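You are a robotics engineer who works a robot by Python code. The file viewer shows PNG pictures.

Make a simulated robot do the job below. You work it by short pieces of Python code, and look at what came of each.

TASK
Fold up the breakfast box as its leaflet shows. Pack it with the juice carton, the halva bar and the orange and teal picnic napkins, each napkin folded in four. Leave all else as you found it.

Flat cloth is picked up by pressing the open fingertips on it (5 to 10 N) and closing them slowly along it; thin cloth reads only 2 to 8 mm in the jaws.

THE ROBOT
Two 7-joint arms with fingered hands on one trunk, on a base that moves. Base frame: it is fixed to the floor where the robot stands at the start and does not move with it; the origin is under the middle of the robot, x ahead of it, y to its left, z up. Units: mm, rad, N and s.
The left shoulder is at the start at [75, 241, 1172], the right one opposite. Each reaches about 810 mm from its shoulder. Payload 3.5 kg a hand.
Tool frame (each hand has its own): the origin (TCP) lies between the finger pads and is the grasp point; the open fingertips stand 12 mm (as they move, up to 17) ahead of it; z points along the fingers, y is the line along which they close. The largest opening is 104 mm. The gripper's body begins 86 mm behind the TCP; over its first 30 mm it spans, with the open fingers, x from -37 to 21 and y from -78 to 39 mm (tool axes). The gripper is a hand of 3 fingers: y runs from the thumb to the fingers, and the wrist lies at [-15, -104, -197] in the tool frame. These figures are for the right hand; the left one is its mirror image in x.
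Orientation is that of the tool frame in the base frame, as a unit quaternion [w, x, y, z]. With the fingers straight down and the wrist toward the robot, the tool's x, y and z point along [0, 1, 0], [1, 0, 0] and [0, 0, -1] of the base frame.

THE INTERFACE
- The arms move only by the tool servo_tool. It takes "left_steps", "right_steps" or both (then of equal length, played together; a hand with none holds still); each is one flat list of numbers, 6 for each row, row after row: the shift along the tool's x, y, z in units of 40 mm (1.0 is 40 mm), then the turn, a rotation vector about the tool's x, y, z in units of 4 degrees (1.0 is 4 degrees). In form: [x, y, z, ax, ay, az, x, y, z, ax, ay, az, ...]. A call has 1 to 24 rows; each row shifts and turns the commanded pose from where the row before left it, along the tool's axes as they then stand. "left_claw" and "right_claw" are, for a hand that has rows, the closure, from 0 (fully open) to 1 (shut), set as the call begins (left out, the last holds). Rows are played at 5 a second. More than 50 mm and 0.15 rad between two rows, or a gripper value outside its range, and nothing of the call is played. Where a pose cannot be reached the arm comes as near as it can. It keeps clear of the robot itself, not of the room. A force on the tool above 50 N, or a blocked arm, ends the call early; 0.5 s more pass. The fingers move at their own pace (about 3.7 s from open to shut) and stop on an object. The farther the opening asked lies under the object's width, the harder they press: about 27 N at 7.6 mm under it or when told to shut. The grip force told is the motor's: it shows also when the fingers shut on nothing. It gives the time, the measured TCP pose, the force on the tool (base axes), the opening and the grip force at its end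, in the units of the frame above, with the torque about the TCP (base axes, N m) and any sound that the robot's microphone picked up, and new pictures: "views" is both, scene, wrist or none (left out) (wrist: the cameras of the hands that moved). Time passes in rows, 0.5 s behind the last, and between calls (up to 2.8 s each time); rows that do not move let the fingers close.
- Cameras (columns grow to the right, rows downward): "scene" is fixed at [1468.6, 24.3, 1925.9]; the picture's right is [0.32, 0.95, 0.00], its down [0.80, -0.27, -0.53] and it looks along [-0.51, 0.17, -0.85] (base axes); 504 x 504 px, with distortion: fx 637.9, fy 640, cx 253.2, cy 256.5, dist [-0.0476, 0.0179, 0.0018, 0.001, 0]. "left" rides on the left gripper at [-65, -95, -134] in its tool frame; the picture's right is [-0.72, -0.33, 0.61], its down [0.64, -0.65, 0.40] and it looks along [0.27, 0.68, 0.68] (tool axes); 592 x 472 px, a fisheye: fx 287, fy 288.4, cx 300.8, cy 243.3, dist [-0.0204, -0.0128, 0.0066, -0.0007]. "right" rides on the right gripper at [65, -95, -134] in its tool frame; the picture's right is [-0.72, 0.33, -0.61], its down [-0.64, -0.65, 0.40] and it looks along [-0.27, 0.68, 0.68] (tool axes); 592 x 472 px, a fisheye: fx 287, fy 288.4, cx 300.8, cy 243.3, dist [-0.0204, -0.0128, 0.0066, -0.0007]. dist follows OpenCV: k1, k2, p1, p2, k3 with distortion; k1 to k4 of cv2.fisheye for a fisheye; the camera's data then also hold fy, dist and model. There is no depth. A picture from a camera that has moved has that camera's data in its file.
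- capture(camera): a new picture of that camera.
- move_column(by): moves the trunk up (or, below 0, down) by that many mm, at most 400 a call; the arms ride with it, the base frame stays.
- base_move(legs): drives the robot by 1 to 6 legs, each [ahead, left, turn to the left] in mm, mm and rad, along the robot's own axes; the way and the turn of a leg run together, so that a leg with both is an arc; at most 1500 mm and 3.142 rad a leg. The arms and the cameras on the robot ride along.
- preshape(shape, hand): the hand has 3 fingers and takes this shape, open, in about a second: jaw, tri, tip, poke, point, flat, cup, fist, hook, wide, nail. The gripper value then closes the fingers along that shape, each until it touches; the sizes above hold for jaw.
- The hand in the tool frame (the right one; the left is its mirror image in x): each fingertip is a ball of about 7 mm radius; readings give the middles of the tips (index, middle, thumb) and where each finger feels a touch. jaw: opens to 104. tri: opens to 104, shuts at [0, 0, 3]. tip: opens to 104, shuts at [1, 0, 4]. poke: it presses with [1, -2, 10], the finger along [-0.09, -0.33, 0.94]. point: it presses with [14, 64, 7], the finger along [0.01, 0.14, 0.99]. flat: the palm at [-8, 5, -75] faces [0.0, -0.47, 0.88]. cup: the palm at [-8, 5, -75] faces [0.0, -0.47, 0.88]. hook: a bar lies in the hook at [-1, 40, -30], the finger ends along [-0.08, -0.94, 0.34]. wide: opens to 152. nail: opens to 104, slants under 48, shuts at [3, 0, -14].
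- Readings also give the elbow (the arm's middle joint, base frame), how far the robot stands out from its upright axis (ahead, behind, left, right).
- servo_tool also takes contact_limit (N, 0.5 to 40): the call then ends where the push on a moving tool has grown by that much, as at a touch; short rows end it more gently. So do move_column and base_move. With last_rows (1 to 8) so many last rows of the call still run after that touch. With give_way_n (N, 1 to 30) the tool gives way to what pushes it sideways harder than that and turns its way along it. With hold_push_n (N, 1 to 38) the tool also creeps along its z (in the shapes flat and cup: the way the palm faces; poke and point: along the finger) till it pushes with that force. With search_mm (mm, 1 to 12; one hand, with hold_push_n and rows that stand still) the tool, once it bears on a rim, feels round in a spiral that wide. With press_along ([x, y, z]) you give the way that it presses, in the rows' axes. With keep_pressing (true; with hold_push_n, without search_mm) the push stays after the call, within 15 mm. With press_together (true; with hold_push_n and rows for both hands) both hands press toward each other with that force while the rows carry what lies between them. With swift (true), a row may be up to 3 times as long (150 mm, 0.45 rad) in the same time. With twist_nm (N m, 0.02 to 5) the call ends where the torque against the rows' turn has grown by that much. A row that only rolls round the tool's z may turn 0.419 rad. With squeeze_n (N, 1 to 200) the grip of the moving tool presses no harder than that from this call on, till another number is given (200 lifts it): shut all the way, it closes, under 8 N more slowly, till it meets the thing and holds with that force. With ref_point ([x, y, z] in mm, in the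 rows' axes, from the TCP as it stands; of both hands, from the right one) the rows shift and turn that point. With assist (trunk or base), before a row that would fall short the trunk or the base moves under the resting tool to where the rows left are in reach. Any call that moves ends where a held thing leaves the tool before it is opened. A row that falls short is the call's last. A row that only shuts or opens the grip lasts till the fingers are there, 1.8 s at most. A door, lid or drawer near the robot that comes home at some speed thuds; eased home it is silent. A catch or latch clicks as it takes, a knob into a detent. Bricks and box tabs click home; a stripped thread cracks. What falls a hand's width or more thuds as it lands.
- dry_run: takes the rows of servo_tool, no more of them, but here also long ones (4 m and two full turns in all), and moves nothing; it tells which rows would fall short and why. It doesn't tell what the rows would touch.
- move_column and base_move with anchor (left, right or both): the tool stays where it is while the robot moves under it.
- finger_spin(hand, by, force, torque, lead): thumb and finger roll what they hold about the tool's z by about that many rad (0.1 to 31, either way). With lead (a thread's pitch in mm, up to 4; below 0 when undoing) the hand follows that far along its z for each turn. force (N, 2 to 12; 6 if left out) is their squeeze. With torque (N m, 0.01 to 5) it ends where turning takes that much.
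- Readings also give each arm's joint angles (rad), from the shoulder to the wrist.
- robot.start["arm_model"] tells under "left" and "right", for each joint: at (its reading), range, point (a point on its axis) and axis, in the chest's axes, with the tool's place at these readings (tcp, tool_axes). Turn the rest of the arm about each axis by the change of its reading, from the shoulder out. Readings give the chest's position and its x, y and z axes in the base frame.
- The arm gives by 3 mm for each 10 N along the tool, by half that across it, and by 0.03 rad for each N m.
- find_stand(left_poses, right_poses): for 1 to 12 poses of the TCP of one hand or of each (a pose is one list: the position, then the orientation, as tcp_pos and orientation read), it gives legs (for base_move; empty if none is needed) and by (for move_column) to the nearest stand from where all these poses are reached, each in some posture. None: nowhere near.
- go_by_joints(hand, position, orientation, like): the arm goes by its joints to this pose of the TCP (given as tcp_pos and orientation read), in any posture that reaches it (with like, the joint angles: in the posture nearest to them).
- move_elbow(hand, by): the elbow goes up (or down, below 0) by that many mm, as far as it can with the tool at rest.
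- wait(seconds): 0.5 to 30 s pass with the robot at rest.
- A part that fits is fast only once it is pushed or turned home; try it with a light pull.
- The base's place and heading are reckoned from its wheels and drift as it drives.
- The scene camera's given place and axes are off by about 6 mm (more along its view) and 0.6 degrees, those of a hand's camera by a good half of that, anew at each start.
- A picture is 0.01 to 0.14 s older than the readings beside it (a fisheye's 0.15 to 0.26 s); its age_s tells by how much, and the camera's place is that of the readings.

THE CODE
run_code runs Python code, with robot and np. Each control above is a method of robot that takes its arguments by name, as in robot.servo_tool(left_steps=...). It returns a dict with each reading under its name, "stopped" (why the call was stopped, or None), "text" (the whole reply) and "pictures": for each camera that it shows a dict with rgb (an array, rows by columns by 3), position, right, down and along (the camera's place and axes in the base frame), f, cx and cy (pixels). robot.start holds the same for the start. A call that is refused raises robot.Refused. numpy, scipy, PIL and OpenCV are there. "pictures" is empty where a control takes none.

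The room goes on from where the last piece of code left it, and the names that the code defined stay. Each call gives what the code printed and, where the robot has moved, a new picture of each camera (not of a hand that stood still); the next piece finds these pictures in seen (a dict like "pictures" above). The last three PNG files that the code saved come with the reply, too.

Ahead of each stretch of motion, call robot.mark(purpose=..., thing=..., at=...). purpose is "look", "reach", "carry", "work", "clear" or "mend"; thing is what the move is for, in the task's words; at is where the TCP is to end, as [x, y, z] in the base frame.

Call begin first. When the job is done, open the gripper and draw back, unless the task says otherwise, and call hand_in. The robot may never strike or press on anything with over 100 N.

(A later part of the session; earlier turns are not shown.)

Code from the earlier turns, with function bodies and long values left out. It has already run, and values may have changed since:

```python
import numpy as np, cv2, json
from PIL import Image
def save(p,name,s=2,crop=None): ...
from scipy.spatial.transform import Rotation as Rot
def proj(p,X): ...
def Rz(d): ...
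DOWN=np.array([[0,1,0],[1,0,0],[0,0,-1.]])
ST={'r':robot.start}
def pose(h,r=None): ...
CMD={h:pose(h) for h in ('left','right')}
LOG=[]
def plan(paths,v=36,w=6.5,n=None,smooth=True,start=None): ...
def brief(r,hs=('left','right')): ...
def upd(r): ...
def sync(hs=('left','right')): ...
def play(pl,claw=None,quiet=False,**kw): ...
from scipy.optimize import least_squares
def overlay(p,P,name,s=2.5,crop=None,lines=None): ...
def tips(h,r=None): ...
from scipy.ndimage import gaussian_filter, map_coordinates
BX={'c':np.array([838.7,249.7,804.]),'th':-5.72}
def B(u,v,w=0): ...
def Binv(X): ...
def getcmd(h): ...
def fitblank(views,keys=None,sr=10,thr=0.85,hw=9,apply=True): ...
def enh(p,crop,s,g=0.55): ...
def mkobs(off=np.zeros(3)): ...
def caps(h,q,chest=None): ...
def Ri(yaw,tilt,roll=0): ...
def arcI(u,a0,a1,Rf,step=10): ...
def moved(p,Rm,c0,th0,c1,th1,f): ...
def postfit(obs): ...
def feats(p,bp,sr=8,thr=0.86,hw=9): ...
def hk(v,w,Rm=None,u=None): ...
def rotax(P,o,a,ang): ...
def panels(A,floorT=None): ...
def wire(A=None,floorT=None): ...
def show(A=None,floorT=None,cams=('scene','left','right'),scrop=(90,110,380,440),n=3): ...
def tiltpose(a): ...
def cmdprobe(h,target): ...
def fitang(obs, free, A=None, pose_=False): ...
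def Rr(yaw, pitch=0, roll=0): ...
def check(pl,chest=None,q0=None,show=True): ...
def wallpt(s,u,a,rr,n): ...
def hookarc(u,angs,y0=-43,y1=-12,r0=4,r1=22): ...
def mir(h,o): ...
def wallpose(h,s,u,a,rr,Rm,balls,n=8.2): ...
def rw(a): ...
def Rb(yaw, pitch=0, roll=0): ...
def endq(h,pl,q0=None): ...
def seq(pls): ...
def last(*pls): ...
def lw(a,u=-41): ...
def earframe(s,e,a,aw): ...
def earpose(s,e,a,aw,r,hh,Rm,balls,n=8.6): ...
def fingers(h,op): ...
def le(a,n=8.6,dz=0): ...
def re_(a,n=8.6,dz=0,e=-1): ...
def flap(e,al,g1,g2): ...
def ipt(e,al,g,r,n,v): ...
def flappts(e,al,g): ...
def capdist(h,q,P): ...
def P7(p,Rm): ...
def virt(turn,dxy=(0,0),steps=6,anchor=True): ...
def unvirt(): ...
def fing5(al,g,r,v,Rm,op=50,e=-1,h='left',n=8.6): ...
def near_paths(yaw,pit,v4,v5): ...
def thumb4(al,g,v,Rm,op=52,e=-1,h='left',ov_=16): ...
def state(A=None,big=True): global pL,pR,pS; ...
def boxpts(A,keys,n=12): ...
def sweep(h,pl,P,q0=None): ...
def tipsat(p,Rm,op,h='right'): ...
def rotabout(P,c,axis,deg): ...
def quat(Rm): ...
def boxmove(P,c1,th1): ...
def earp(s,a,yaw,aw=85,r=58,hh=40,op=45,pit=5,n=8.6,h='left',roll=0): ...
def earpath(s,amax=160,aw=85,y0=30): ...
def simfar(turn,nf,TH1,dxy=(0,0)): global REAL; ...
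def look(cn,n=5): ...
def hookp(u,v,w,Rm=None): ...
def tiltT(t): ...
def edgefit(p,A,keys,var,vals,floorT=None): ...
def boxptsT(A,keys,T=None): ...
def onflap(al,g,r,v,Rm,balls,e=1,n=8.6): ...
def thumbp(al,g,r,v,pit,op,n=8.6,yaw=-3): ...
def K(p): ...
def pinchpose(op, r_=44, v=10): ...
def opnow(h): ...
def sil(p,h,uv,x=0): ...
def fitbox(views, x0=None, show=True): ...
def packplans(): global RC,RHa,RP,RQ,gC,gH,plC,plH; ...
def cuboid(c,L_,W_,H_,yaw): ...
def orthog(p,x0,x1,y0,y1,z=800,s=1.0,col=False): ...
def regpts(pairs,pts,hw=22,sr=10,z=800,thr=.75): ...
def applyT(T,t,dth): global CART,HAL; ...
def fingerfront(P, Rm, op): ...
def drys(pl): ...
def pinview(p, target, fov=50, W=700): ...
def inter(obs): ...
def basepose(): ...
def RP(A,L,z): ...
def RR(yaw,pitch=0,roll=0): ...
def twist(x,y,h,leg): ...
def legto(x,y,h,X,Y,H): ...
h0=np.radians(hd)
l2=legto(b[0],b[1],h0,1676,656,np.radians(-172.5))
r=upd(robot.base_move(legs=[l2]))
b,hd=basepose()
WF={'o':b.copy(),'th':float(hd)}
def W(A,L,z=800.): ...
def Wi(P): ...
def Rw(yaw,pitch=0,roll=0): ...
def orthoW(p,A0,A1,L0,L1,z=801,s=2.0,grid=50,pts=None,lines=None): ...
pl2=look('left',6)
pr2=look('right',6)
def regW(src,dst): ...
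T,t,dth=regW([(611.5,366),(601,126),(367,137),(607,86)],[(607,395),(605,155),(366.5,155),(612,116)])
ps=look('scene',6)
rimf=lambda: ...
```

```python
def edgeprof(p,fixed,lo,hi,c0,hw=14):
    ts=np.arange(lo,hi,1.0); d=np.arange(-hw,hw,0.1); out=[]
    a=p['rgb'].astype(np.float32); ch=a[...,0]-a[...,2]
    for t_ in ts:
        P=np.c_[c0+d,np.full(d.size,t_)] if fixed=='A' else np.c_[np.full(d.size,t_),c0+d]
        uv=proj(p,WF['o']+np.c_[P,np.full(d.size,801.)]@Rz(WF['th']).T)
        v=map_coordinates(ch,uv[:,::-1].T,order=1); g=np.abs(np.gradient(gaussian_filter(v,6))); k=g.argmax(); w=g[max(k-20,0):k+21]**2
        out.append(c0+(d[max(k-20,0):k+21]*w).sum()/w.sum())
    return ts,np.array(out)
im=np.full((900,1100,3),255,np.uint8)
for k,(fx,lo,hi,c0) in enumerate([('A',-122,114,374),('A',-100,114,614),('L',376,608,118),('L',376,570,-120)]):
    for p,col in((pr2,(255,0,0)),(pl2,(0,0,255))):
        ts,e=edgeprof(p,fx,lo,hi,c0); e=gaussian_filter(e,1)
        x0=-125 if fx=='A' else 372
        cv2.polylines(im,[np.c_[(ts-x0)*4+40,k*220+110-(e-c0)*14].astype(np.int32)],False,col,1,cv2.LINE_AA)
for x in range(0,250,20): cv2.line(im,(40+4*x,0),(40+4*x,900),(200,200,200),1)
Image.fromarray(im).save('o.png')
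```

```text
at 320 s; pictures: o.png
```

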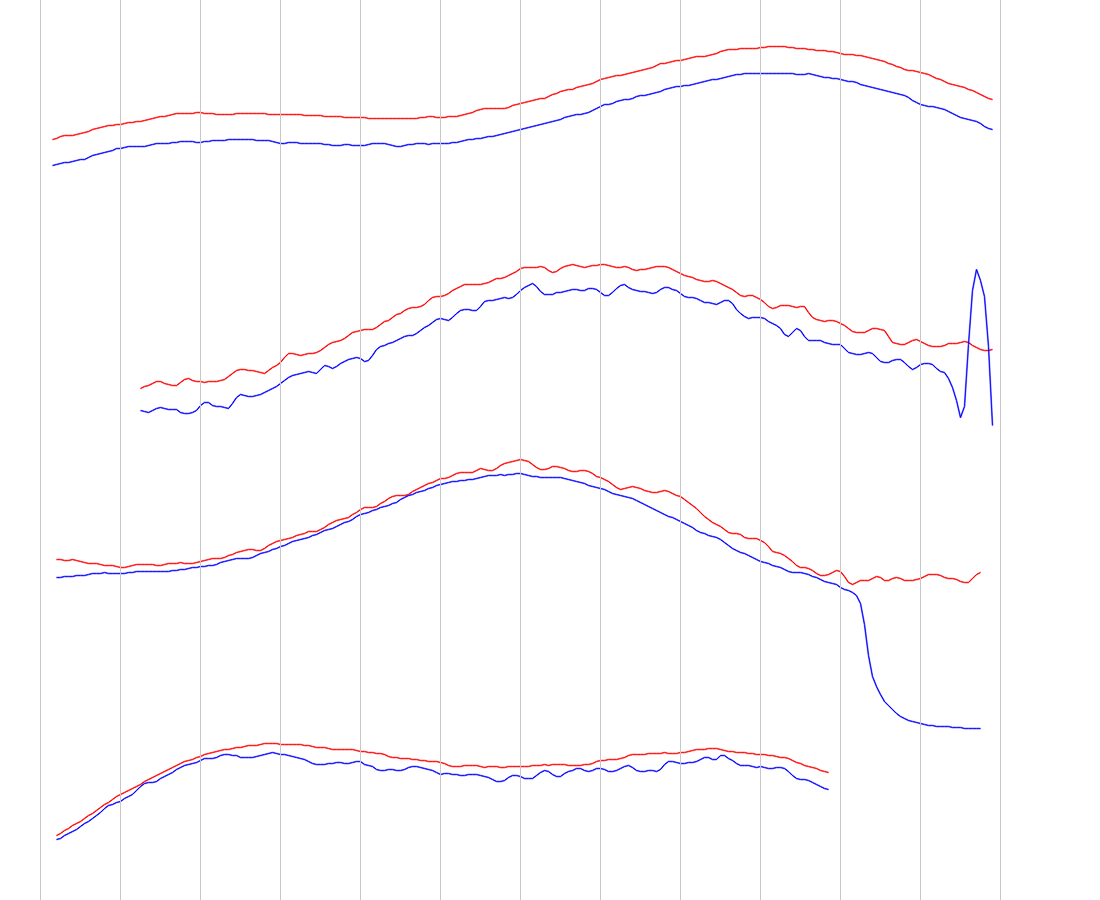

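```python
def tcp_thumb(h,P,Rm,op): return P-Rm@np.array([0,-8-op/2,2.6])
OP=36
RL=Rw(-12,1.7); RRt=Rw(12,1.7)
gL=tcp_thumb('left',W(379,95,808.5),RL,OP); gR=tcp_thumb('right',W(376.8,-103,808.5),RRt,OP)
print(Wi(gL),Wi(gR))
z3=np.array([0,0,3.5])
p1=plan({'left':[(gL+[0,0,35],RL),(gL+z3,RL)],'right':[(gR+[0,0,35],RRt),(gR+z3,RRt)]},v=26)
aL=Wi(gL); aR=Wi(gR)
p2=plan({'left':[(W(aL[0]+20,aL[1],870),RL),(W(aL[0]+90,aL[1],895),Rw(-10,-10)),(W(585,aL[1],822),Rw(-10,-15))],
         'right':[(W(aR[0]+20,aR[1],870),RRt),(W(aR[0]+90,aR[1],895),Rw(10,-10)),(W(583,aR[1],822),Rw(10,-15))]},start=last(p1),v=20)
seq([p1,p2]); print(drys(p1)['text']); print(drys({h:p1[h]+p2[h] for h in p1})['text'])
```

```text
[404.35  89.61 811.87] [402.15 -97.61 811.87]
left n 7 err 0.0 {'stand': (301, 'fing', 0), 'shelf': (577, 'up', 0), 'table': (55, 'up', 6)} el [1568.9   277.05  911.32] q [0.45, 0.47, -0.89, 2.27, 0.06, -1.57, 0.82] margin 0.14
right n 7 err 0.0 {'stand': (297, 'fing', 0), 'shelf': (759, 'fing', 0), 'table': (123, 'wr', 6)} el [1339.41 1022.57 1028.21] q [1.11, 0.71, -1.59, 2.29, 0.27, -1.45, 1.42] margin 0.12
 arms apart (57, 'cam', 'cam', 4)
left n 15 err 0.0 {'stand': (176, 'hand', 14), 'shelf': (511, 'wr', 14), 'table': (56, 'up', 0)} el [1420.81  344.32  982.24] q [0.97, 0.15, -0.72, 1.3, 0.44, -1.52, 0.47] margin 0.15
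right n 15 err 0.0 {'stand': (133, 'fing', 14), 'shelf': (683, 'hand', 14), 'table': (130, 'wr', 0)} el [1285.4   924.97 1067.91] q [1.34, 0.39, -1.4, 1.34, 0.95, -1.23, 0.81] margin 0.17
 arms apart (32, 'cam', 'cam', 12)
every row is in reach
left fingertips at the last pose, as now bent (base frame): [[1274.0, 512.0, 812.0], [1273.0, 495.0, 812.0], [1328.0, 504.0, 812.0]]
right fingertips at the last pose, as now bent (base frame): [[1247.0, 674.0, 812.0], [1240.0, 690.0, 812.0], [1299.0, 701.0, 812.0]]
every row is in reach
left fingertips at the last pose, as now bent (base frame): [[1097.0, 481.0, 812.0], [1097.0, 464.0, 812.0], [1150.0, 475.0, 827.0]]
right fingertips at the last pose, as now bent (base frame): [[1070.0, 645.0, 810.0], [1064.0, 661.0, 810.0], [1121.0, 670.0, 827.0]]
at 320 s; pictures: scene
```

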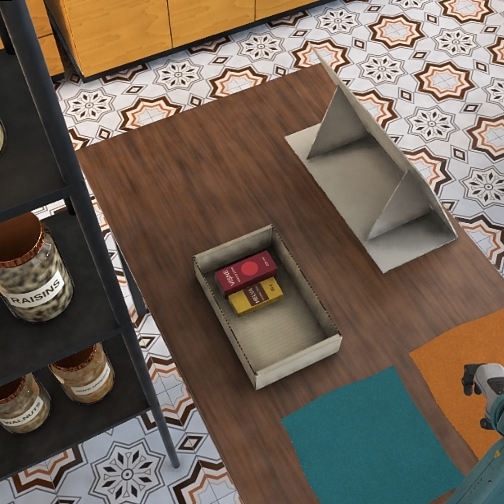

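```python
robot.mark(purpose='reach',thing='orange napkin',at=gL.tolist())
r=play(p1,claw={'left':1-OP/104,'right':1-OP/104},squeeze_n=200)
def tipsW(h): return np.array([Wi(t) for t in tips(h)]).round(1)
print(tipsW('left'),tipsW('right'))
def both(A0=330,A1=660,L0=-180,L1=180,s=2.0,z=801,n=3,name='o.png',**k):
    global pl2,pr2
    pl2=look('left',n); pr2=look('right',n)
    Image.fromarray(np.hstack([orthoW(p,A0,A1,L0,L1,z=z,s=s,**k) for p in (pl2,pr2)])).save(name)
both()
```

```text
t=322.5 stopped=None
 left p=[1299.5  505.   815.4] err=[-1.14 -0.17  0.03]/0.3deg F=[0.1, -0.1, 0.5] w=36.9 g=0.0 el=[1569.0, 278.0, 911.0]
 right p=[1271.5  690.1  815.2] err=[ 0.13 -0.01 -0.17]/0.3deg F=[-0.1, -0.1, 0.3] w=35.6 g=0.0 el=[1339.0, 1022.0, 1028.0]
  * left joints allow a turn about the tool's z of: [4.363, -0.873]
  * right joints allow a turn about the tool's z of: [0.698, -1.222]
[[429.2  78.4 812.1]
 [433.5  94.6 811.9]
 [380.4  94.8 811.7]] [[ 425.6  -86.6  811.6]
 [ 429.  -103.1  811.6]
 [ 376.5 -102.7  811.1]]
at 323 s; pictures: scene, right, left, o.png
```

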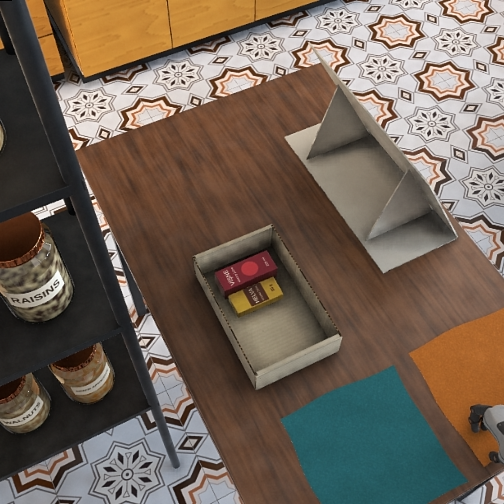

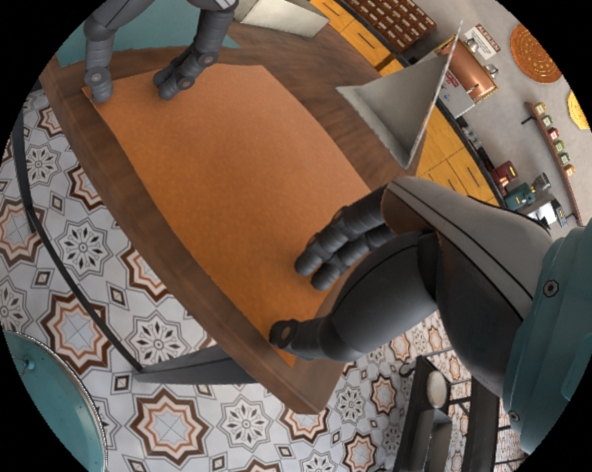

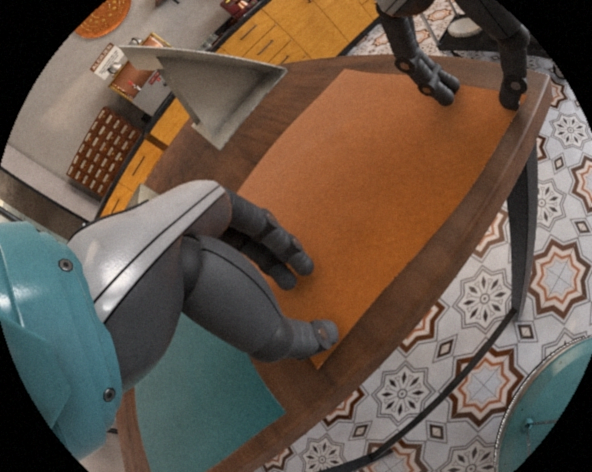

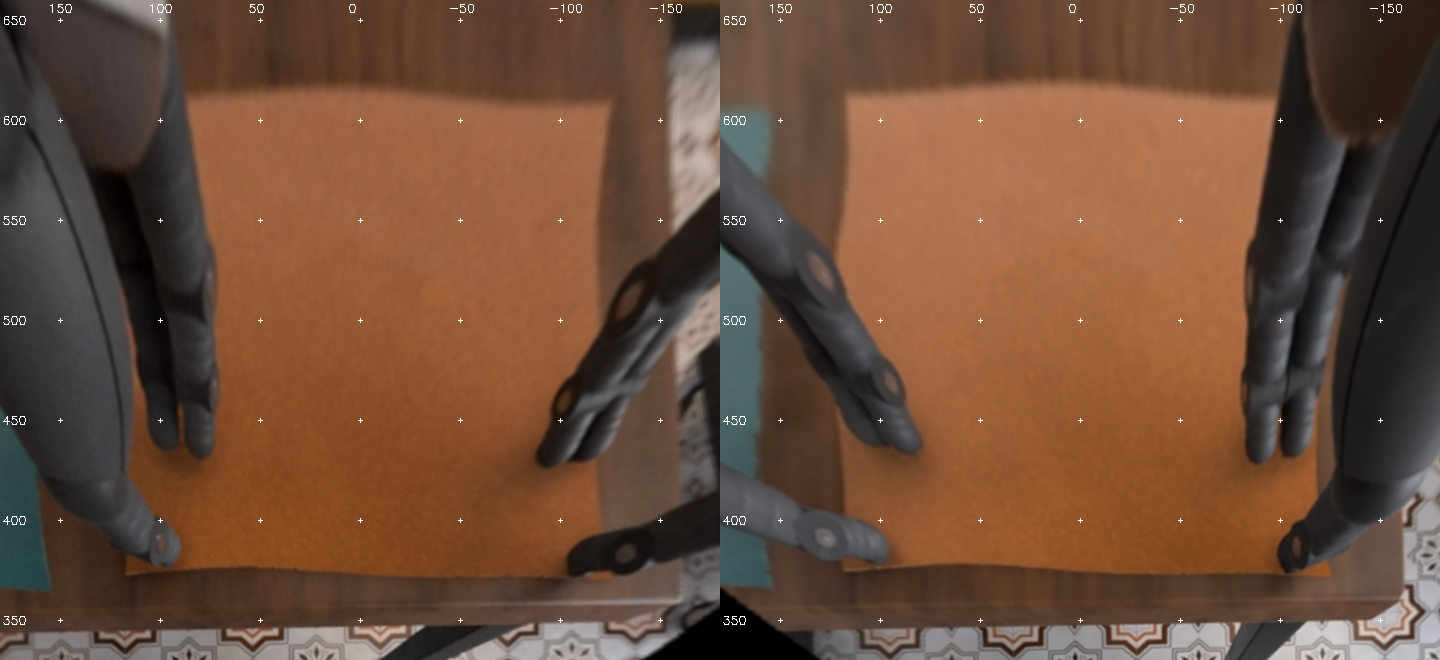

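```python
robot.mark(purpose='work',thing='orange napkin',at=gL.tolist())
def press2(hs,n,rows,**kw):
    a={h+'_steps':[0.]*6*rows for h in hs}; a['hold_push_n']=n; a.update(kw)
    r=upd(robot.servo_tool(**a)); brief(r); return r
HS=('left','right')
r=press2(HS,7,6,keep_pressing=True)
print(tipsW('left'),tipsW('right'))
if not r['stopped']:
    r=press2(HS,7,10,left_claw=1.0,right_claw=1.0)
    print(tipsW('left'),tipsW('right'))
    pl2=look('left',3); pr2=look('right',3)
    save(pl2,'l.png',2.5,crop=(150,30,592,420)); save(pr2,'r.png',2.5,crop=(0,30,442,420))
```

```text
t=323.9 stopped=None
 left p=[1300.   505.5  812.7] err=[-0.64  0.33 -2.67]/0.1deg F=[0.3, -1.4, 7.9] w=35.6 g=0.0 el=[1570.0, 279.0, 910.0]
 right p=[1271.5  689.9  812.8] err=[ 0.13 -0.21 -2.57]/0.3deg F=[0.0, 0.4, 6.2] w=36.3 g=0.0 el=[1340.0, 1022.0, 1027.0]
  * left_mean force: [0.22, -0.63, 5.9]
  * left_still pressing with: 7
  * left_touch: [None, None, [-3.0, -29.0, 11.9]]
  * right_mean force: [0.03, 0.49, 5.71]
  * right_still pressing with: 7
  * left joints allow a turn about the tool's z of: [4.363, -0.873]
  * right joints allow a turn about the tool's z of: [0.698, -1.222]
[[428.7  78.1 809.4]
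 [432.9  94.3 809.1]
 [380.   95.1 808.8]] [[ 425.6  -86.3  809.1]
 [ 429.  -102.9  809.1]
 [ 376.6 -102.6  808.7]]
t=328.3 stopped=None
 left p=[1300.4  506.   811.6] err=[-0.24  0.83 -3.77]/0.5deg F=[1.8, 1.3, 7.5] w=0.0 g=27.1 el=[1572.0, 278.0, 909.0]
 right p=[1271.5  689.3  811.6] err=[ 0.13 -0.81 -3.77]/0.2deg F=[1.3, -0.6, 7.9] w=0.0 g=26.6 el=[1341.0, 1022.0, 1026.0]
  * left_mean force: [1.62, 0.84, 5.95]
  * right_mean force: [0.29, -0.57, 6.27]
  * left joints allow a turn about the tool's z of: [4.363, -0.873]
  * right joints allow a turn about the tool's z of: [0.698, -1.222]
[[405.6  81.8 807.6]
 [405.8  98.4 809.2]
 [403.2  89.5 808.9]] [[ 402.8  -89.6  807.7]
 [ 401.8 -107.7  809. ]
 [ 402.5  -98.6  809.4]]
at 328 s; pictures: scene, right, left, l.png, r.png
```

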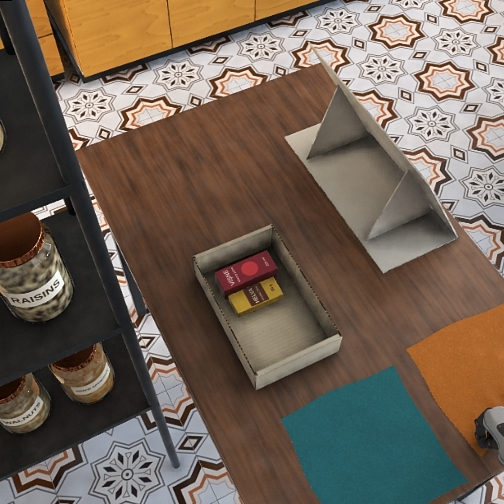

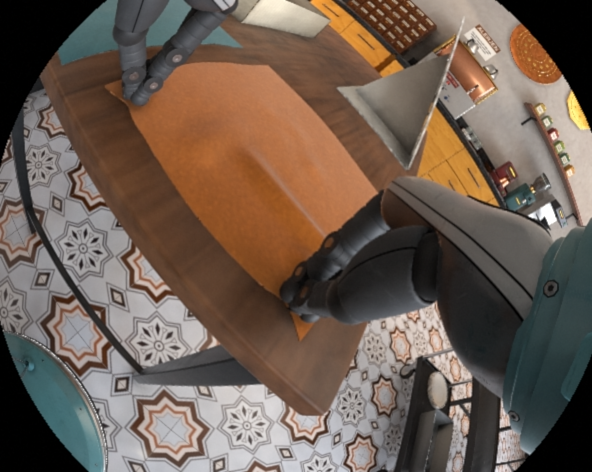

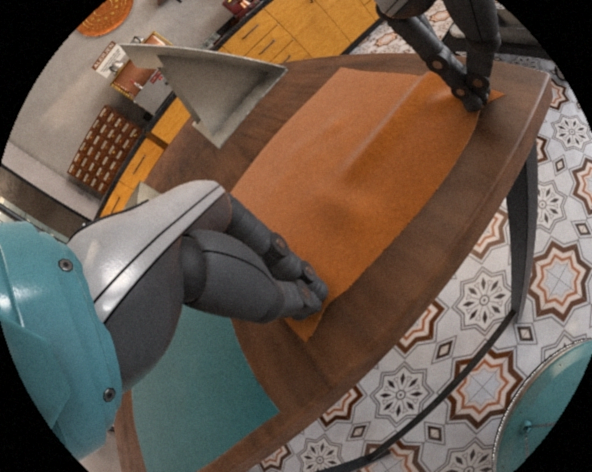

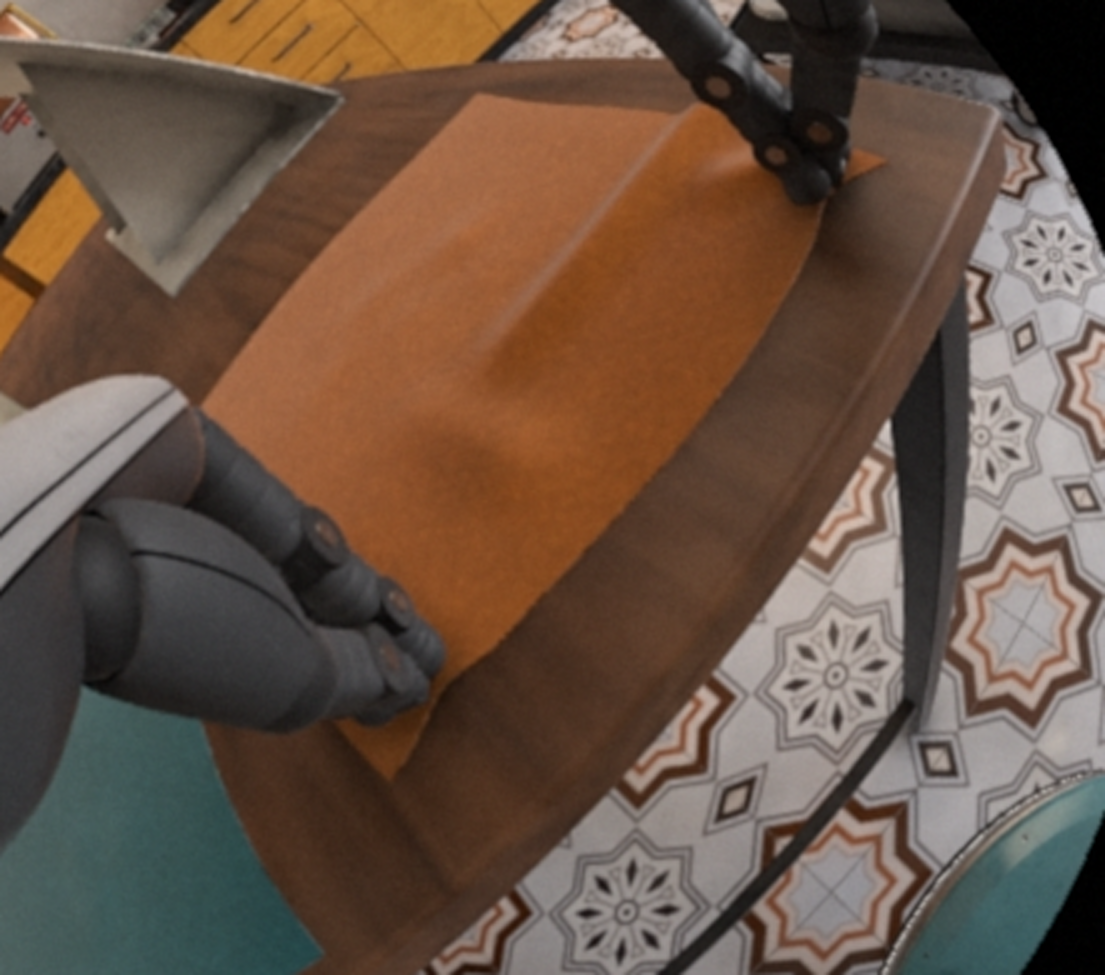

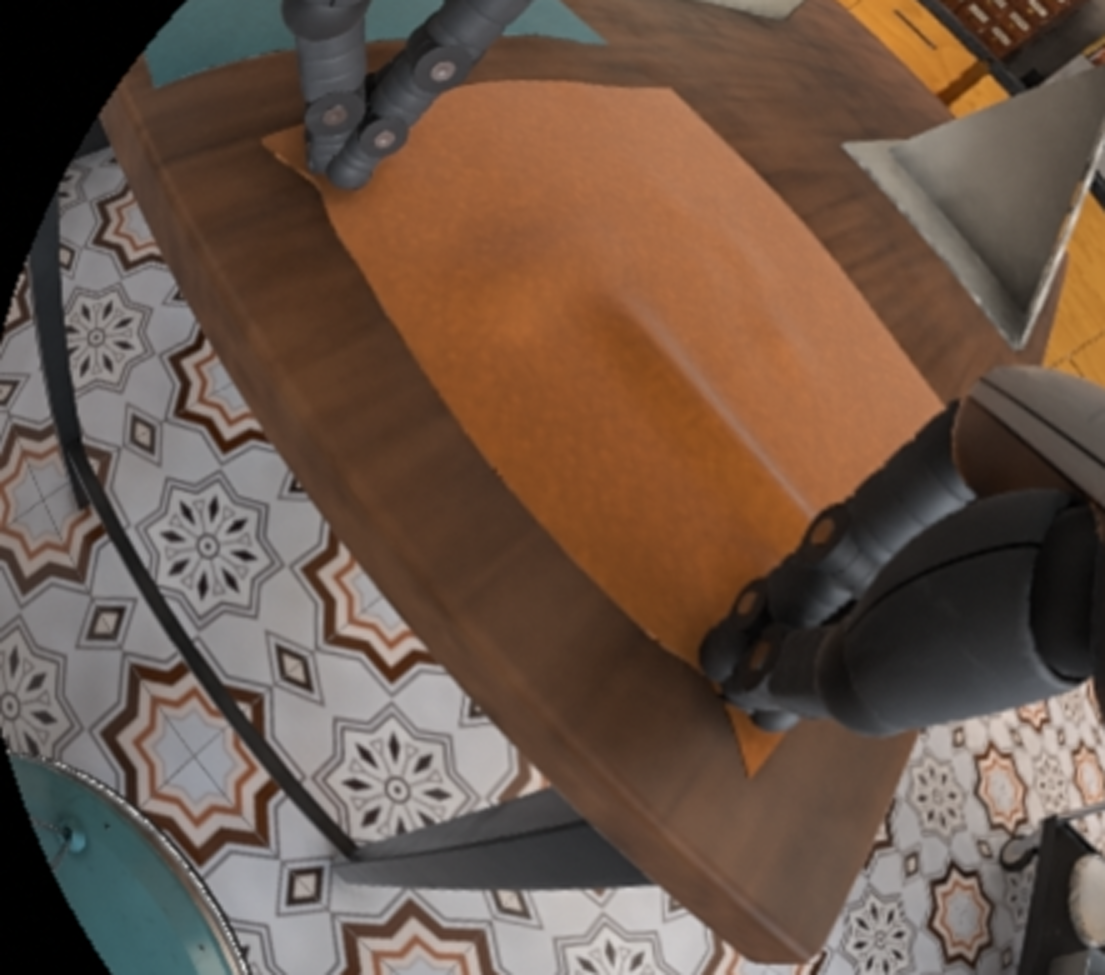

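```python
both(n=6)
a=overlay(pl2,tips('left'),None,8,crop=(260,250,350,355)); b_=overlay(pr2,tips('left'),None,8,crop=(95,25,195,130))
c=overlay(pr2,tips('right'),None,8,crop=(260,250,350,355)); d=overlay(pl2,tips('right'),None,8,crop=(420,40,520,145))
Image.fromarray(np.hstack([a,b_])).save('l.png'); Image.fromarray(np.hstack([c,d])).save('r.png')
print(ST['r']['left_fingertips'],ST['r']['right_fingertips'])
```

```text
[[-6.6, 2.4, 4.1], [9.7, -0.7, 2.4], [0.5, -1.5, 2.6]] [[6.9, 2.0, 4.0], [-10.6, -2.7, 2.5], [-1.8, -0.1, 2.2]]
at 328 s; pictures: o.png, l.png, r.png
```

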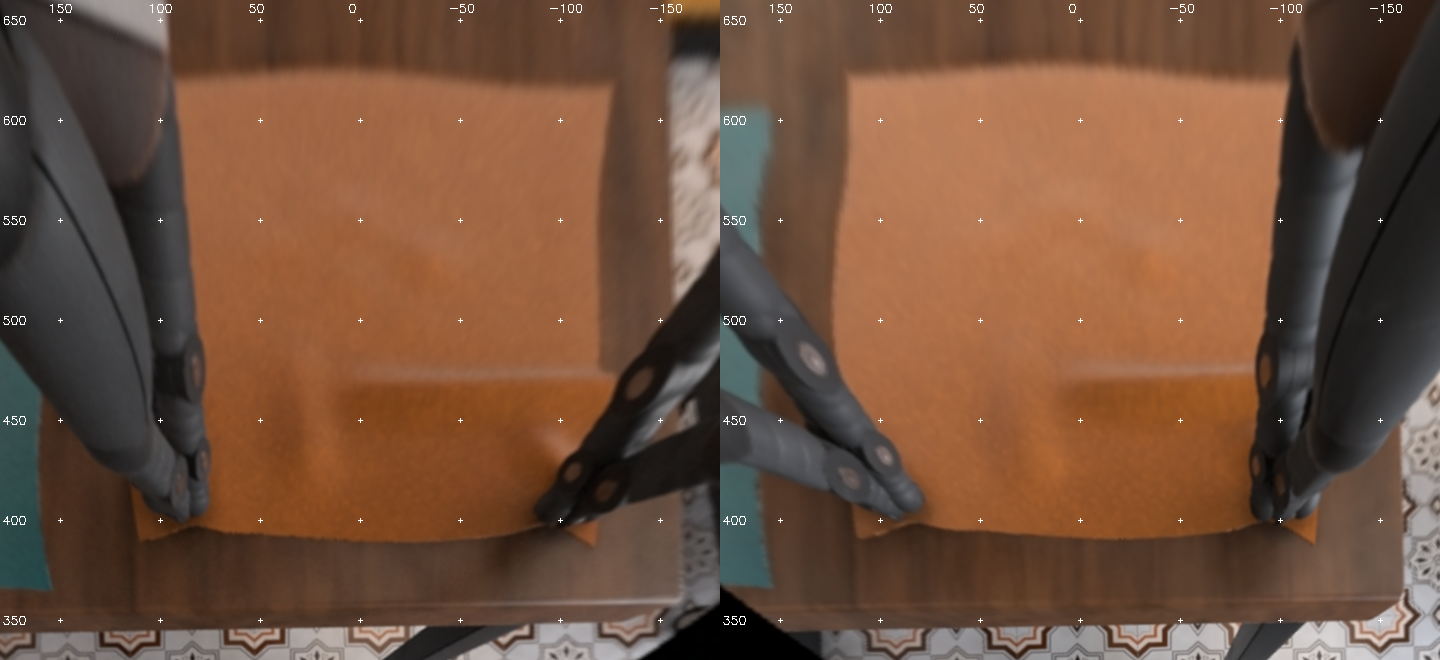

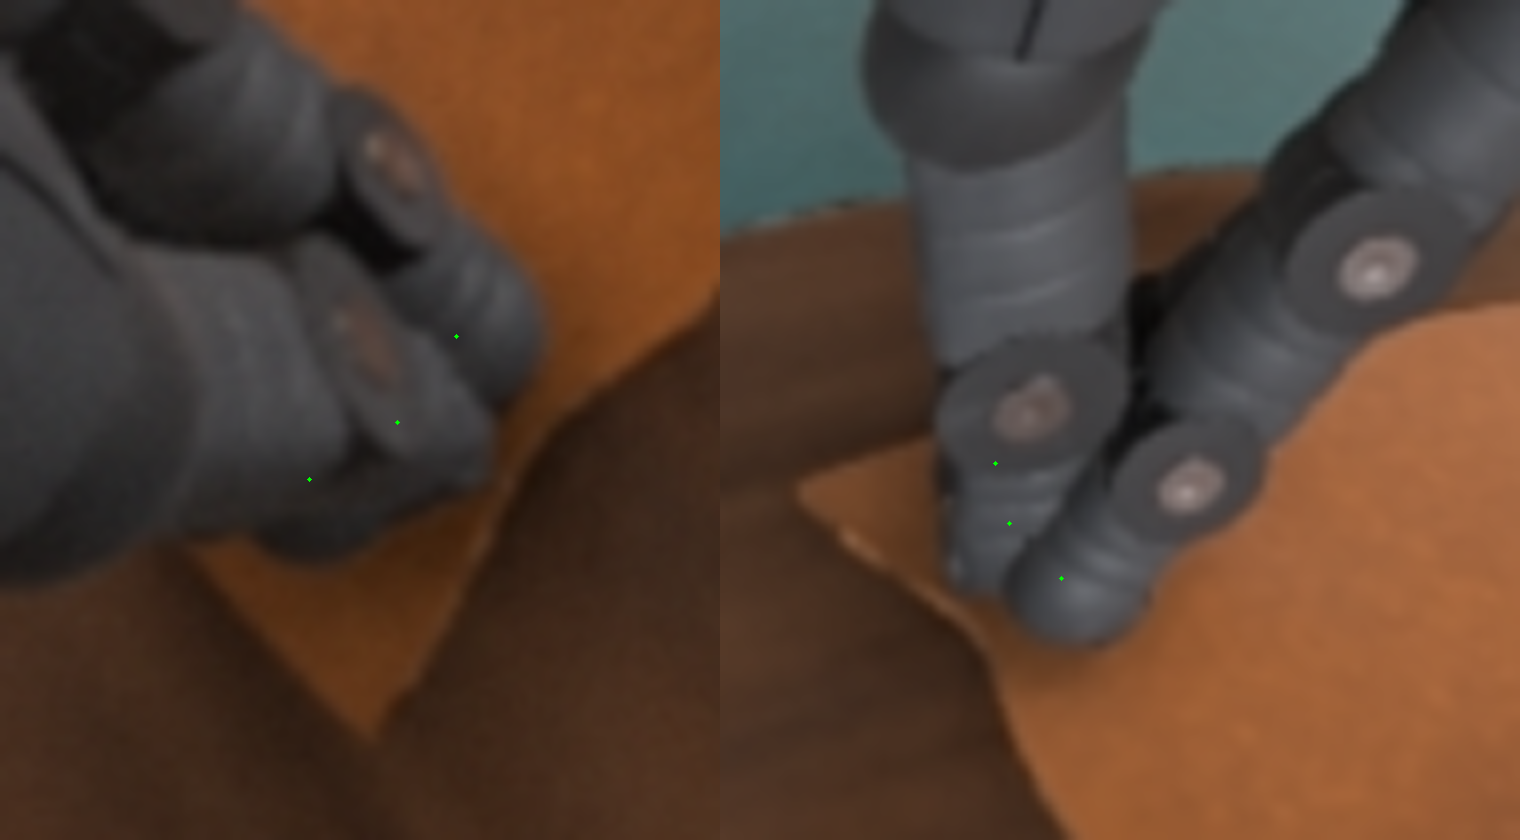

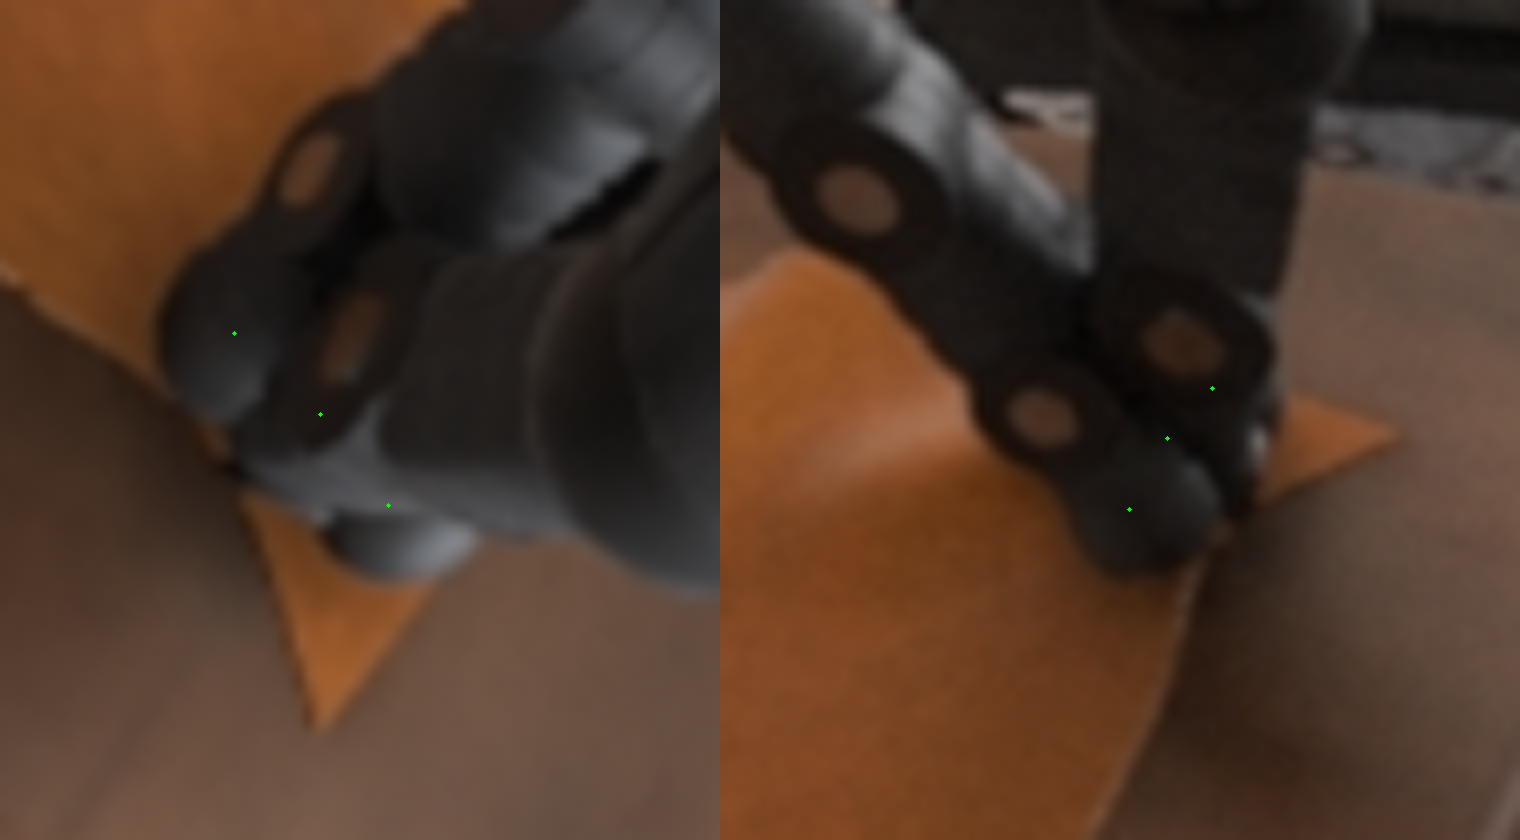

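```python
for l in LOG[-3:]:
    print(l['time_s'])
    for h in HS:
        p,Rm=pose(h,l); F=np.array(l[h+'_wrist_force']); Tq=np.array(l[h+'_wrist_torque'])
        print(' ',h,'F tool',(Rm.T@F).round(1),'T tool',(Rm.T@Tq).round(3),l[h+'_fingertips'],Rot.from_matrix(Rz(-WF['th'])@Rm@DOWN.T).as_euler('ZXY',degrees=True).round(2))
# earlier thumb / finger touches for the real tip shape
seen_=0
for l in LOG:
    for h in HS:
        t=l.get(h+'_touch')
        if t and l.get(h+'_shape')=='jaw':
            for k in range(3):
                if t[k] is not None:
                    d=np.array(t[k])-l[h+'_fingertips'][k]
                    if d[2]>4: print(l['time_s'],h,k,'op',l[h+'_width'],d.round(1),np.linalg.norm(d).round(1))
```

```text
322.5
  left F tool [ 0.1 -0.1 -0.5] T tool [ 0.04 -0.02 -0.  ] [[-5.9, 25.4, 4.1], [10.8, 26.2, 4.4], [-0.2, -25.7, 2.9]] [-12.26   0.2   -1.78]
  right F tool [ 0.1  0.1 -0.3] T tool [ 0.05  0.01 -0.  ] [[5.9, 25.2, 4.3], [-11.0, 25.1, 4.4], [0.3, -26.1, 3.4]] [12.03 -0.31 -1.59]
323.9
  left F tool [ 1.4 -0.1 -7.9] T tool [ 0.28 -0.1   0.06] [[-5.9, 25.4, 4.1], [10.8, 26.2, 4.4], [0.6, -25.7, 3.1]] [-11.94  -0.05  -1.7 ]
  right F tool [-0.4  0.  -6.2] T tool [ 0.23  0.04 -0.04] [[5.9, 25.2, 4.3], [-11.0, 25.1, 4.4], [0.3, -26.1, 3.4]] [12.09 -0.12 -1.46]
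328.3
  left F tool [-1.4 -1.5 -7.6] T tool [ 0.02  0.01 -0.05] [[-6.6, 2.4, 4.1], [9.7, -0.7, 2.4], [0.5, -1.5, 2.6]] [-11.86  -0.12  -2.11]
  right F tool [ 1.  -0.7 -7.9] T tool [ 0.05 -0.02 -0.  ] [[6.9, 2.0, 4.0], [-10.6, -2.7, 2.5], [-1.8, -0.1, 2.2]] [12.09 -0.11 -1.88]
16.3 left 0 op 42.2 [-4.1  1.7  7.1] 8.4
16.3 left 2 op 42.2 [-4.3 -3.7  9.3] 10.9
17.8 left 0 op 43.4 [-3.2  1.2  8. ] 8.7
17.8 left 1 op 43.4 [-2.9 -1.7  8.8] 9.4
17.8 left 2 op 43.4 [-3.  -4.9  8.5] 10.3
19.5 left 0 op 39.7 [-4.6  1.4  6.6] 8.2
19.5 left 2 op 39.7 [-2.8 -4.4  8.7] 10.1
20.7 left 0 op 42.2 [-4.4  0.9  7.3] 8.6
20.7 left 2 op 42.2 [-2.5 -3.4  8.6] 9.6
21.8 left 0 op 41.9 [-2.8  2.6  7.4] 8.3
21.8 left 2 op 41.9 [-2.7 -3.9  9.2] 10.4
23.9 left 0 op 41.2 [-2.7  3.   8. ] 9.0
23.9 left 2 op 41.2 [-4.4 -3.1  9.3] 10.7
26.2 left 0 op 38.4 [-4.1  1.5  8.1] 9.2
26.2 left 1 op 38.4 [-4.  -1.2  9.3] 10.2
26.2 left 2 op 38.4 [-2.2 -4.3  9.3] 10.5
35.1 left 1 op 103.8 [-2.7  3.6  6.5] 7.9
60.7 left 1 op 41.5 [ 4.9 -2.4  8.3] 9.9
66.3 left 0 op 13.0 [4.2 2.  7.4] 8.7
66.3 left 1 op 13.0 [ 3.5 -3.5  7.5] 9.0
66.3 left 2 op 13.0 [ 0.7 -1.5  8.5] 8.7
67.8 left 1 op 10.2 [ 3.3 -2.1  8.5] 9.4
67.8 left 2 op 10.2 [ 4.7 -1.6  7.3] 8.8
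70.7 left 1 op 11.2 [ 3.6 -1.8  8.6] 9.5
70.7 left 2 op 11.2 [ 5.4 -2.2  8. ] 9.9
72.9 left 1 op 13.0 [ 3.4 -2.3  8.7] 9.6
72.9 left 2 op 13.0 [ 4.2 -2.4  9. ] 10.2
74.8 left 1 op 13.0 [ 4.4 -3.5  7.7] 9.5
74.8 left 2 op 13.0 [ 2.3 -1.4  8.8] 9.2
76.7 left 1 op 14.3 [ 4.2 -2.9  7.3] 8.9
76.7 left 2 op 14.3 [ 3.9 -1.1  8.3] 9.2
86.5 right 2 op 16.4 [-6.2 -1.4  8.7] 10.8
90.0 right 1 op 13.3 [-3.4 -3.9  6.8] 8.5
90.0 right 2 op 13.3 [-6.2 -1.1  9.3] 11.2
91.7 right 1 op 14.3 [-4.2 -2.4  8. ] 9.3
91.7 right 2 op 14.3 [-6.7 -1.7  8. ] 10.6
93.2 right 1 op 15.2 [-3.8 -2.5  8.8] 9.9
93.2 right 2 op 15.2 [-5.6 -0.7  9.2] 10.8
96.1 right 1 op 17.4 [-5.  -3.1  6.8] 9.0
96.1 right 2 op 17.4 [-6.7 -0.7  8.2] 10.6
97.0 right 1 op 15.8 [-3.4 -2.1  7.9] 8.9
97.0 right 2 op 15.8 [-4.4 -1.   8.6] 9.7
101.2 right 1 op 16.1 [-3.6 -2.6  7.1] 8.4
101.2 right 2 op 16.1 [-5.7 -2.8  8.4] 10.5
104.0 right 1 op 15.8 [-3.8 -3.1  6.6] 8.2
104.0 right 2 op 15.8 [-5.8 -2.1  7.4] 9.6
107.3 left 1 op 49.9 [ 4.3 -0.8  8.3] 9.4
108.2 left 1 op 49.6 [ 3.9 -1.7  8.2] 9.2
108.2 left 2 op 49.6 [ 4.8 -1.3  8.5] 9.8
112.2 left 1 op 51.8 [ 3.7 -1.9  8.6] 9.6
113.9 left 1 op 47.7 [ 5.8 -0.2  7.9] 9.8
113.9 left 2 op 47.7 [ 6.6 -1.5  7.7] 10.3
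121.8 left 2 op 52.1 [-3.7 -3.6  8. ] 9.5
125.8 left 2 op 52.7 [-4.2 -3.9  8.1] 9.9
125.8 right 1 op 21.7 [-4.4 -3.3  8.1] 9.8
127.3 left 2 op 52.4 [-3.7 -2.5  7.2] 8.5
127.3 right 1 op 19.8 [-4.4 -2.9  7. ] 8.8
127.3 right 2 op 19.8 [-5.9 -1.9  7.4] 9.7
131.3 left 2 op 52.1 [-0.7  6.1  4.4] 7.6
131.3 right 1 op 20.1 [-3.3 -1.5  7.3] 8.2
131.3 right 2 op 20.1 [-5.4 -2.3  8.3] 10.2
132.8 right 1 op 22.6 [-3.8 -2.3  7.2] 8.5
137.4 left 0 op 45.6 [-3.7  0.1  7.5] 8.4
137.4 left 1 op 45.6 [-2.8 -2.1  8. ] 8.7
137.4 right 1 op 22.9 [-3.8 -2.6  7.6] 8.9
139.2 right 1 op 21.1 [-3.6 -3.7  7.3] 8.9
139.2 right 2 op 21.1 [-5.5 -1.2  8.6] 10.3
141.5 left 0 op 45.6 [-3.6  2.1  8.4] 9.4
141.5 left 1 op 45.6 [-2.6 -2.1  8.1] 8.8
141.5 right 1 op 20.5 [-4.3 -2.5  7.8] 9.3
141.5 right 2 op 20.5 [-6.  -1.6  7.6] 9.8
144.2 left 0 op 33.5 [-2.7  1.1  8.7] 9.2
144.2 left 1 op 33.5 [-3.1 -2.3  6.2] 7.3
144.2 right 1 op 21.4 [-3.5 -3.9  6.9] 8.7
144.2 right 2 op 21.4 [-6.1 -0.5  6.8] 9.1
145.7 left 0 op 32.5 [-3.5  1.5  7.7] 8.6
145.7 left 1 op 32.5 [-4.1 -2.8  8. ] 9.4
145.7 right 1 op 21.1 [-4.  -4.4  6.5] 8.8
145.7 right 2 op 21.1 [-5.5 -1.   8.2] 9.9
149.9 left 0 op 30.4 [-3.5  1.1  8.3] 9.1
149.9 left 1 op 30.4 [-2.2 -1.7  7.3] 7.8
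151.7 left 0 op 32.5 [-5.  -0.2  8. ] 9.4
151.7 left 1 op 32.5 [-2.7 -3.5  7.8] 9.0
152.8 left 0 op 32.5 [-4.2  1.2  8.5] 9.6
152.8 left 1 op 32.5 [-2.2 -2.5  8.3] 8.9
155.1 left 1 op 31.3 [ 4.6 -2.5  7.6] 9.2
159.4 right 1 op 53.9 [-3.1 -0.3  7.7] 8.3
161.0 right 1 op 54.2 [-4.1 -0.7  6.8] 8.0
162.2 right 1 op 47.4 [-3.8  0.   7. ] 8.0
163.2 right 1 op 41.9 [-4.  -1.7  8.5] 9.5
164.2 right 0 op 41.9 [-0.6 -4.2  4.3] 6.0
164.2 right 1 op 41.9 [-0.7 -5.3  4.3] 6.9
228.0 left 2 op 49.0 [-2.9 -2.9  7.6] 8.6
231.0 left 2 op 44.3 [0.2 2.5 5.6] 6.1
323.9 left 2 op 35.6 [-3.6 -3.3  8.8] 10.1
at 328 s; pictures: none, as the robot has not moved
```

```python
T0={h:np.array(LOG[-3][h+'_wrist_torque']) for h in HS}; F0={h:np.array(LOG[-3][h+'_wrist_force']) for h in HS}
def lever(h,r=None):
    r=r or ST['r']; p,Rm=pose(h,r); F=Rm.T@(np.array(r[h+'_wrist_force'])-F0[h]); Tq=Rm.T@(np.array(r[h+'_wrist_torque'])-T0[h])
    return 'F %.1f  y %.0f  x %.0f'%(-F[2],(Tq[0]+10*F[1]*1e-3)/F[2]*1e3,-(Tq[1]-10*F[0]*1e-3)/F[2]*1e3)
for h in HS: getcmd(h); print(h,Wi(CMD[h][0]))
OP=44
RL=Rw(-12,-0.1); RRt=Rw(12,-0.1)
gL=tcp_thumb('left',W(399,93,810),RL,OP); gR=tcp_thumb('right',W(399,-100,810),RRt,OP)
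print(Wi(gL),Wi(gR))
robot.mark(purpose='mend',thing='orange napkin',at=gL.tolist())
pl={}
for h,g,Rm in(('left',gL,RL),('right',gR,RRt)):
    p0=CMD[h][0].copy(); p0[2]=819
    pl[h]=[(p0,Rm)]+[(p0+(g+[0,0,6]-p0)*f,Rm) for f in np.linspace(0,1,9)]+[(g+[0,0,3],Rm)]
r=play({h:pl[h][:2] for h in HS},quiet=True)
pl2=look('left',2); save(pl2,'l.png',2.5,crop=(150,30,592,420))
```

```text
left [404.79  89.63 807.7 ]
right [402.03 -97.49 807.91]
[428.35  86.76 812.55] [428.35 -93.76 812.55]
at 331 s; pictures: scene, right, left, l.png
```

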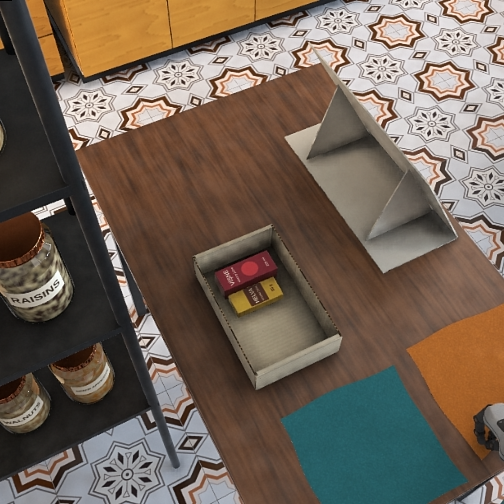

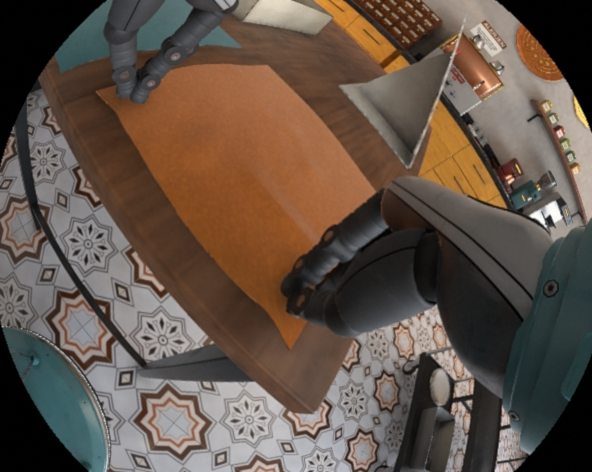

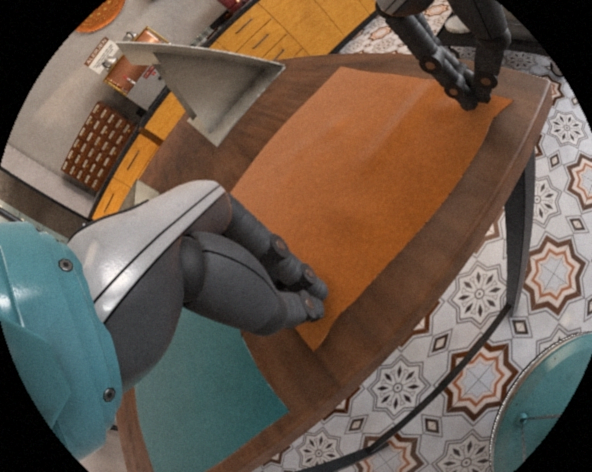

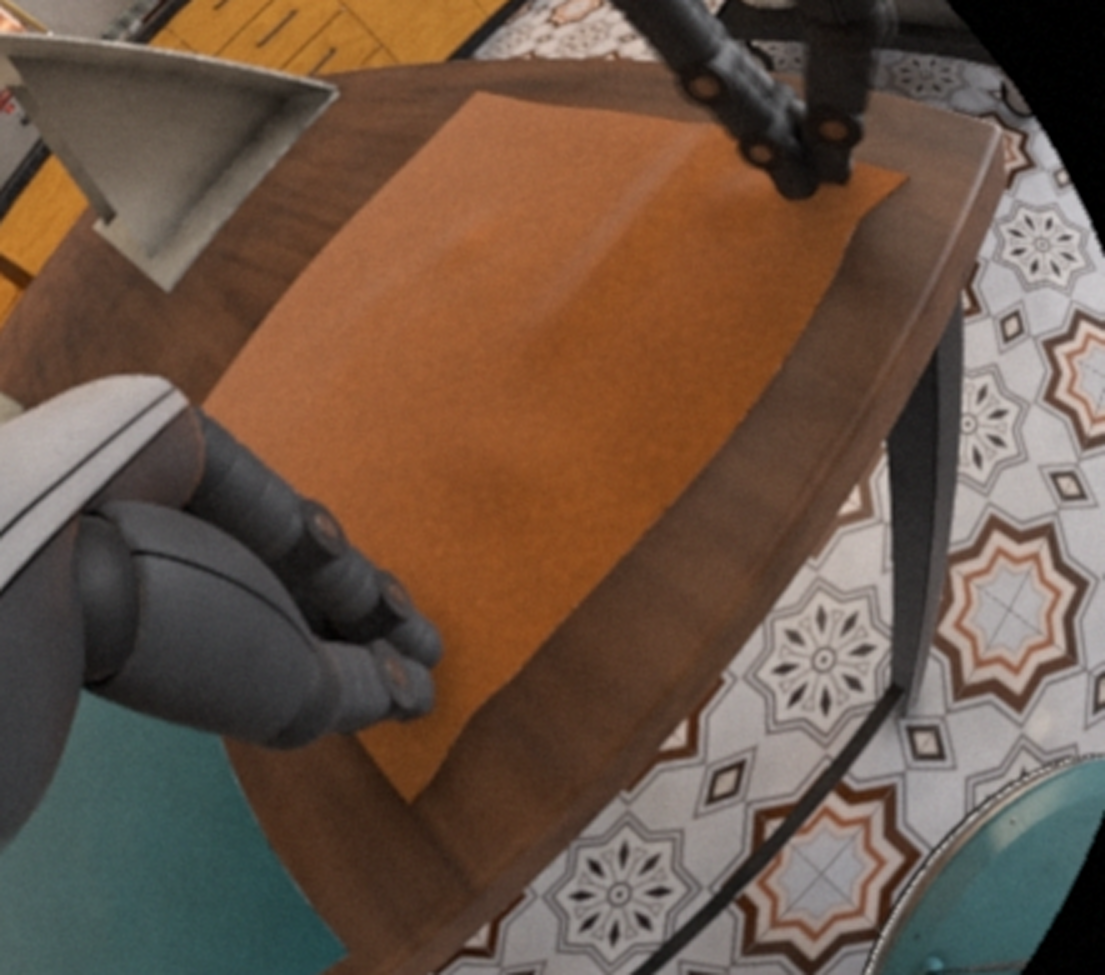

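```python
both(n=4)
for p in (pl2,pr2):
    ts,e=edgeprof(p,'A',-115,110,384); print([(int(a),round(b_,1)) for a,b_ in zip(ts[::12],e[::12])])
```

```text
[(-115, np.float64(383.2)), (-103, np.float64(386.7)), (-91, np.float64(388.8)), (-79, np.float64(387.2)), (-67, np.float64(385.7)), (-55, np.float64(384.9)), (-43, np.float64(384.5)), (-31, np.float64(384.4)), (-19, np.float64(384.3)), (-7, np.float64(384.9)), (5, np.float64(385.8)), (17, np.float64(386.7)), (29, np.float64(387.6)), (41, np.float64(388.6)), (53, np.float64(389.3)), (65, np.float64(389.2)), (77, np.float64(390.4)), (89, np.float64(390.4)), (101, np.float64(387.0))]
[(-115, np.float64(384.1)), (-103, np.float64(388.0)), (-91, np.float64(390.1)), (-79, np.float64(388.5)), (-67, np.float64(387.0)), (-55, np.float64(386.1)), (-43, np.float64(385.8)), (-31, np.float64(385.6)), (-19, np.float64(385.6)), (-7, np.float64(386.3)), (5, np.float64(387.1)), (17, np.float64(388.1)), (29, np.float64(388.9)), (41, np.float64(389.8)), (53, np.float64(390.5)), (65, np.float64(390.6)), (77, np.float64(391.6)), (89, np.float64(391.6)), (101, np.float64(388.7))]
at 336 s; pictures: o.png
```

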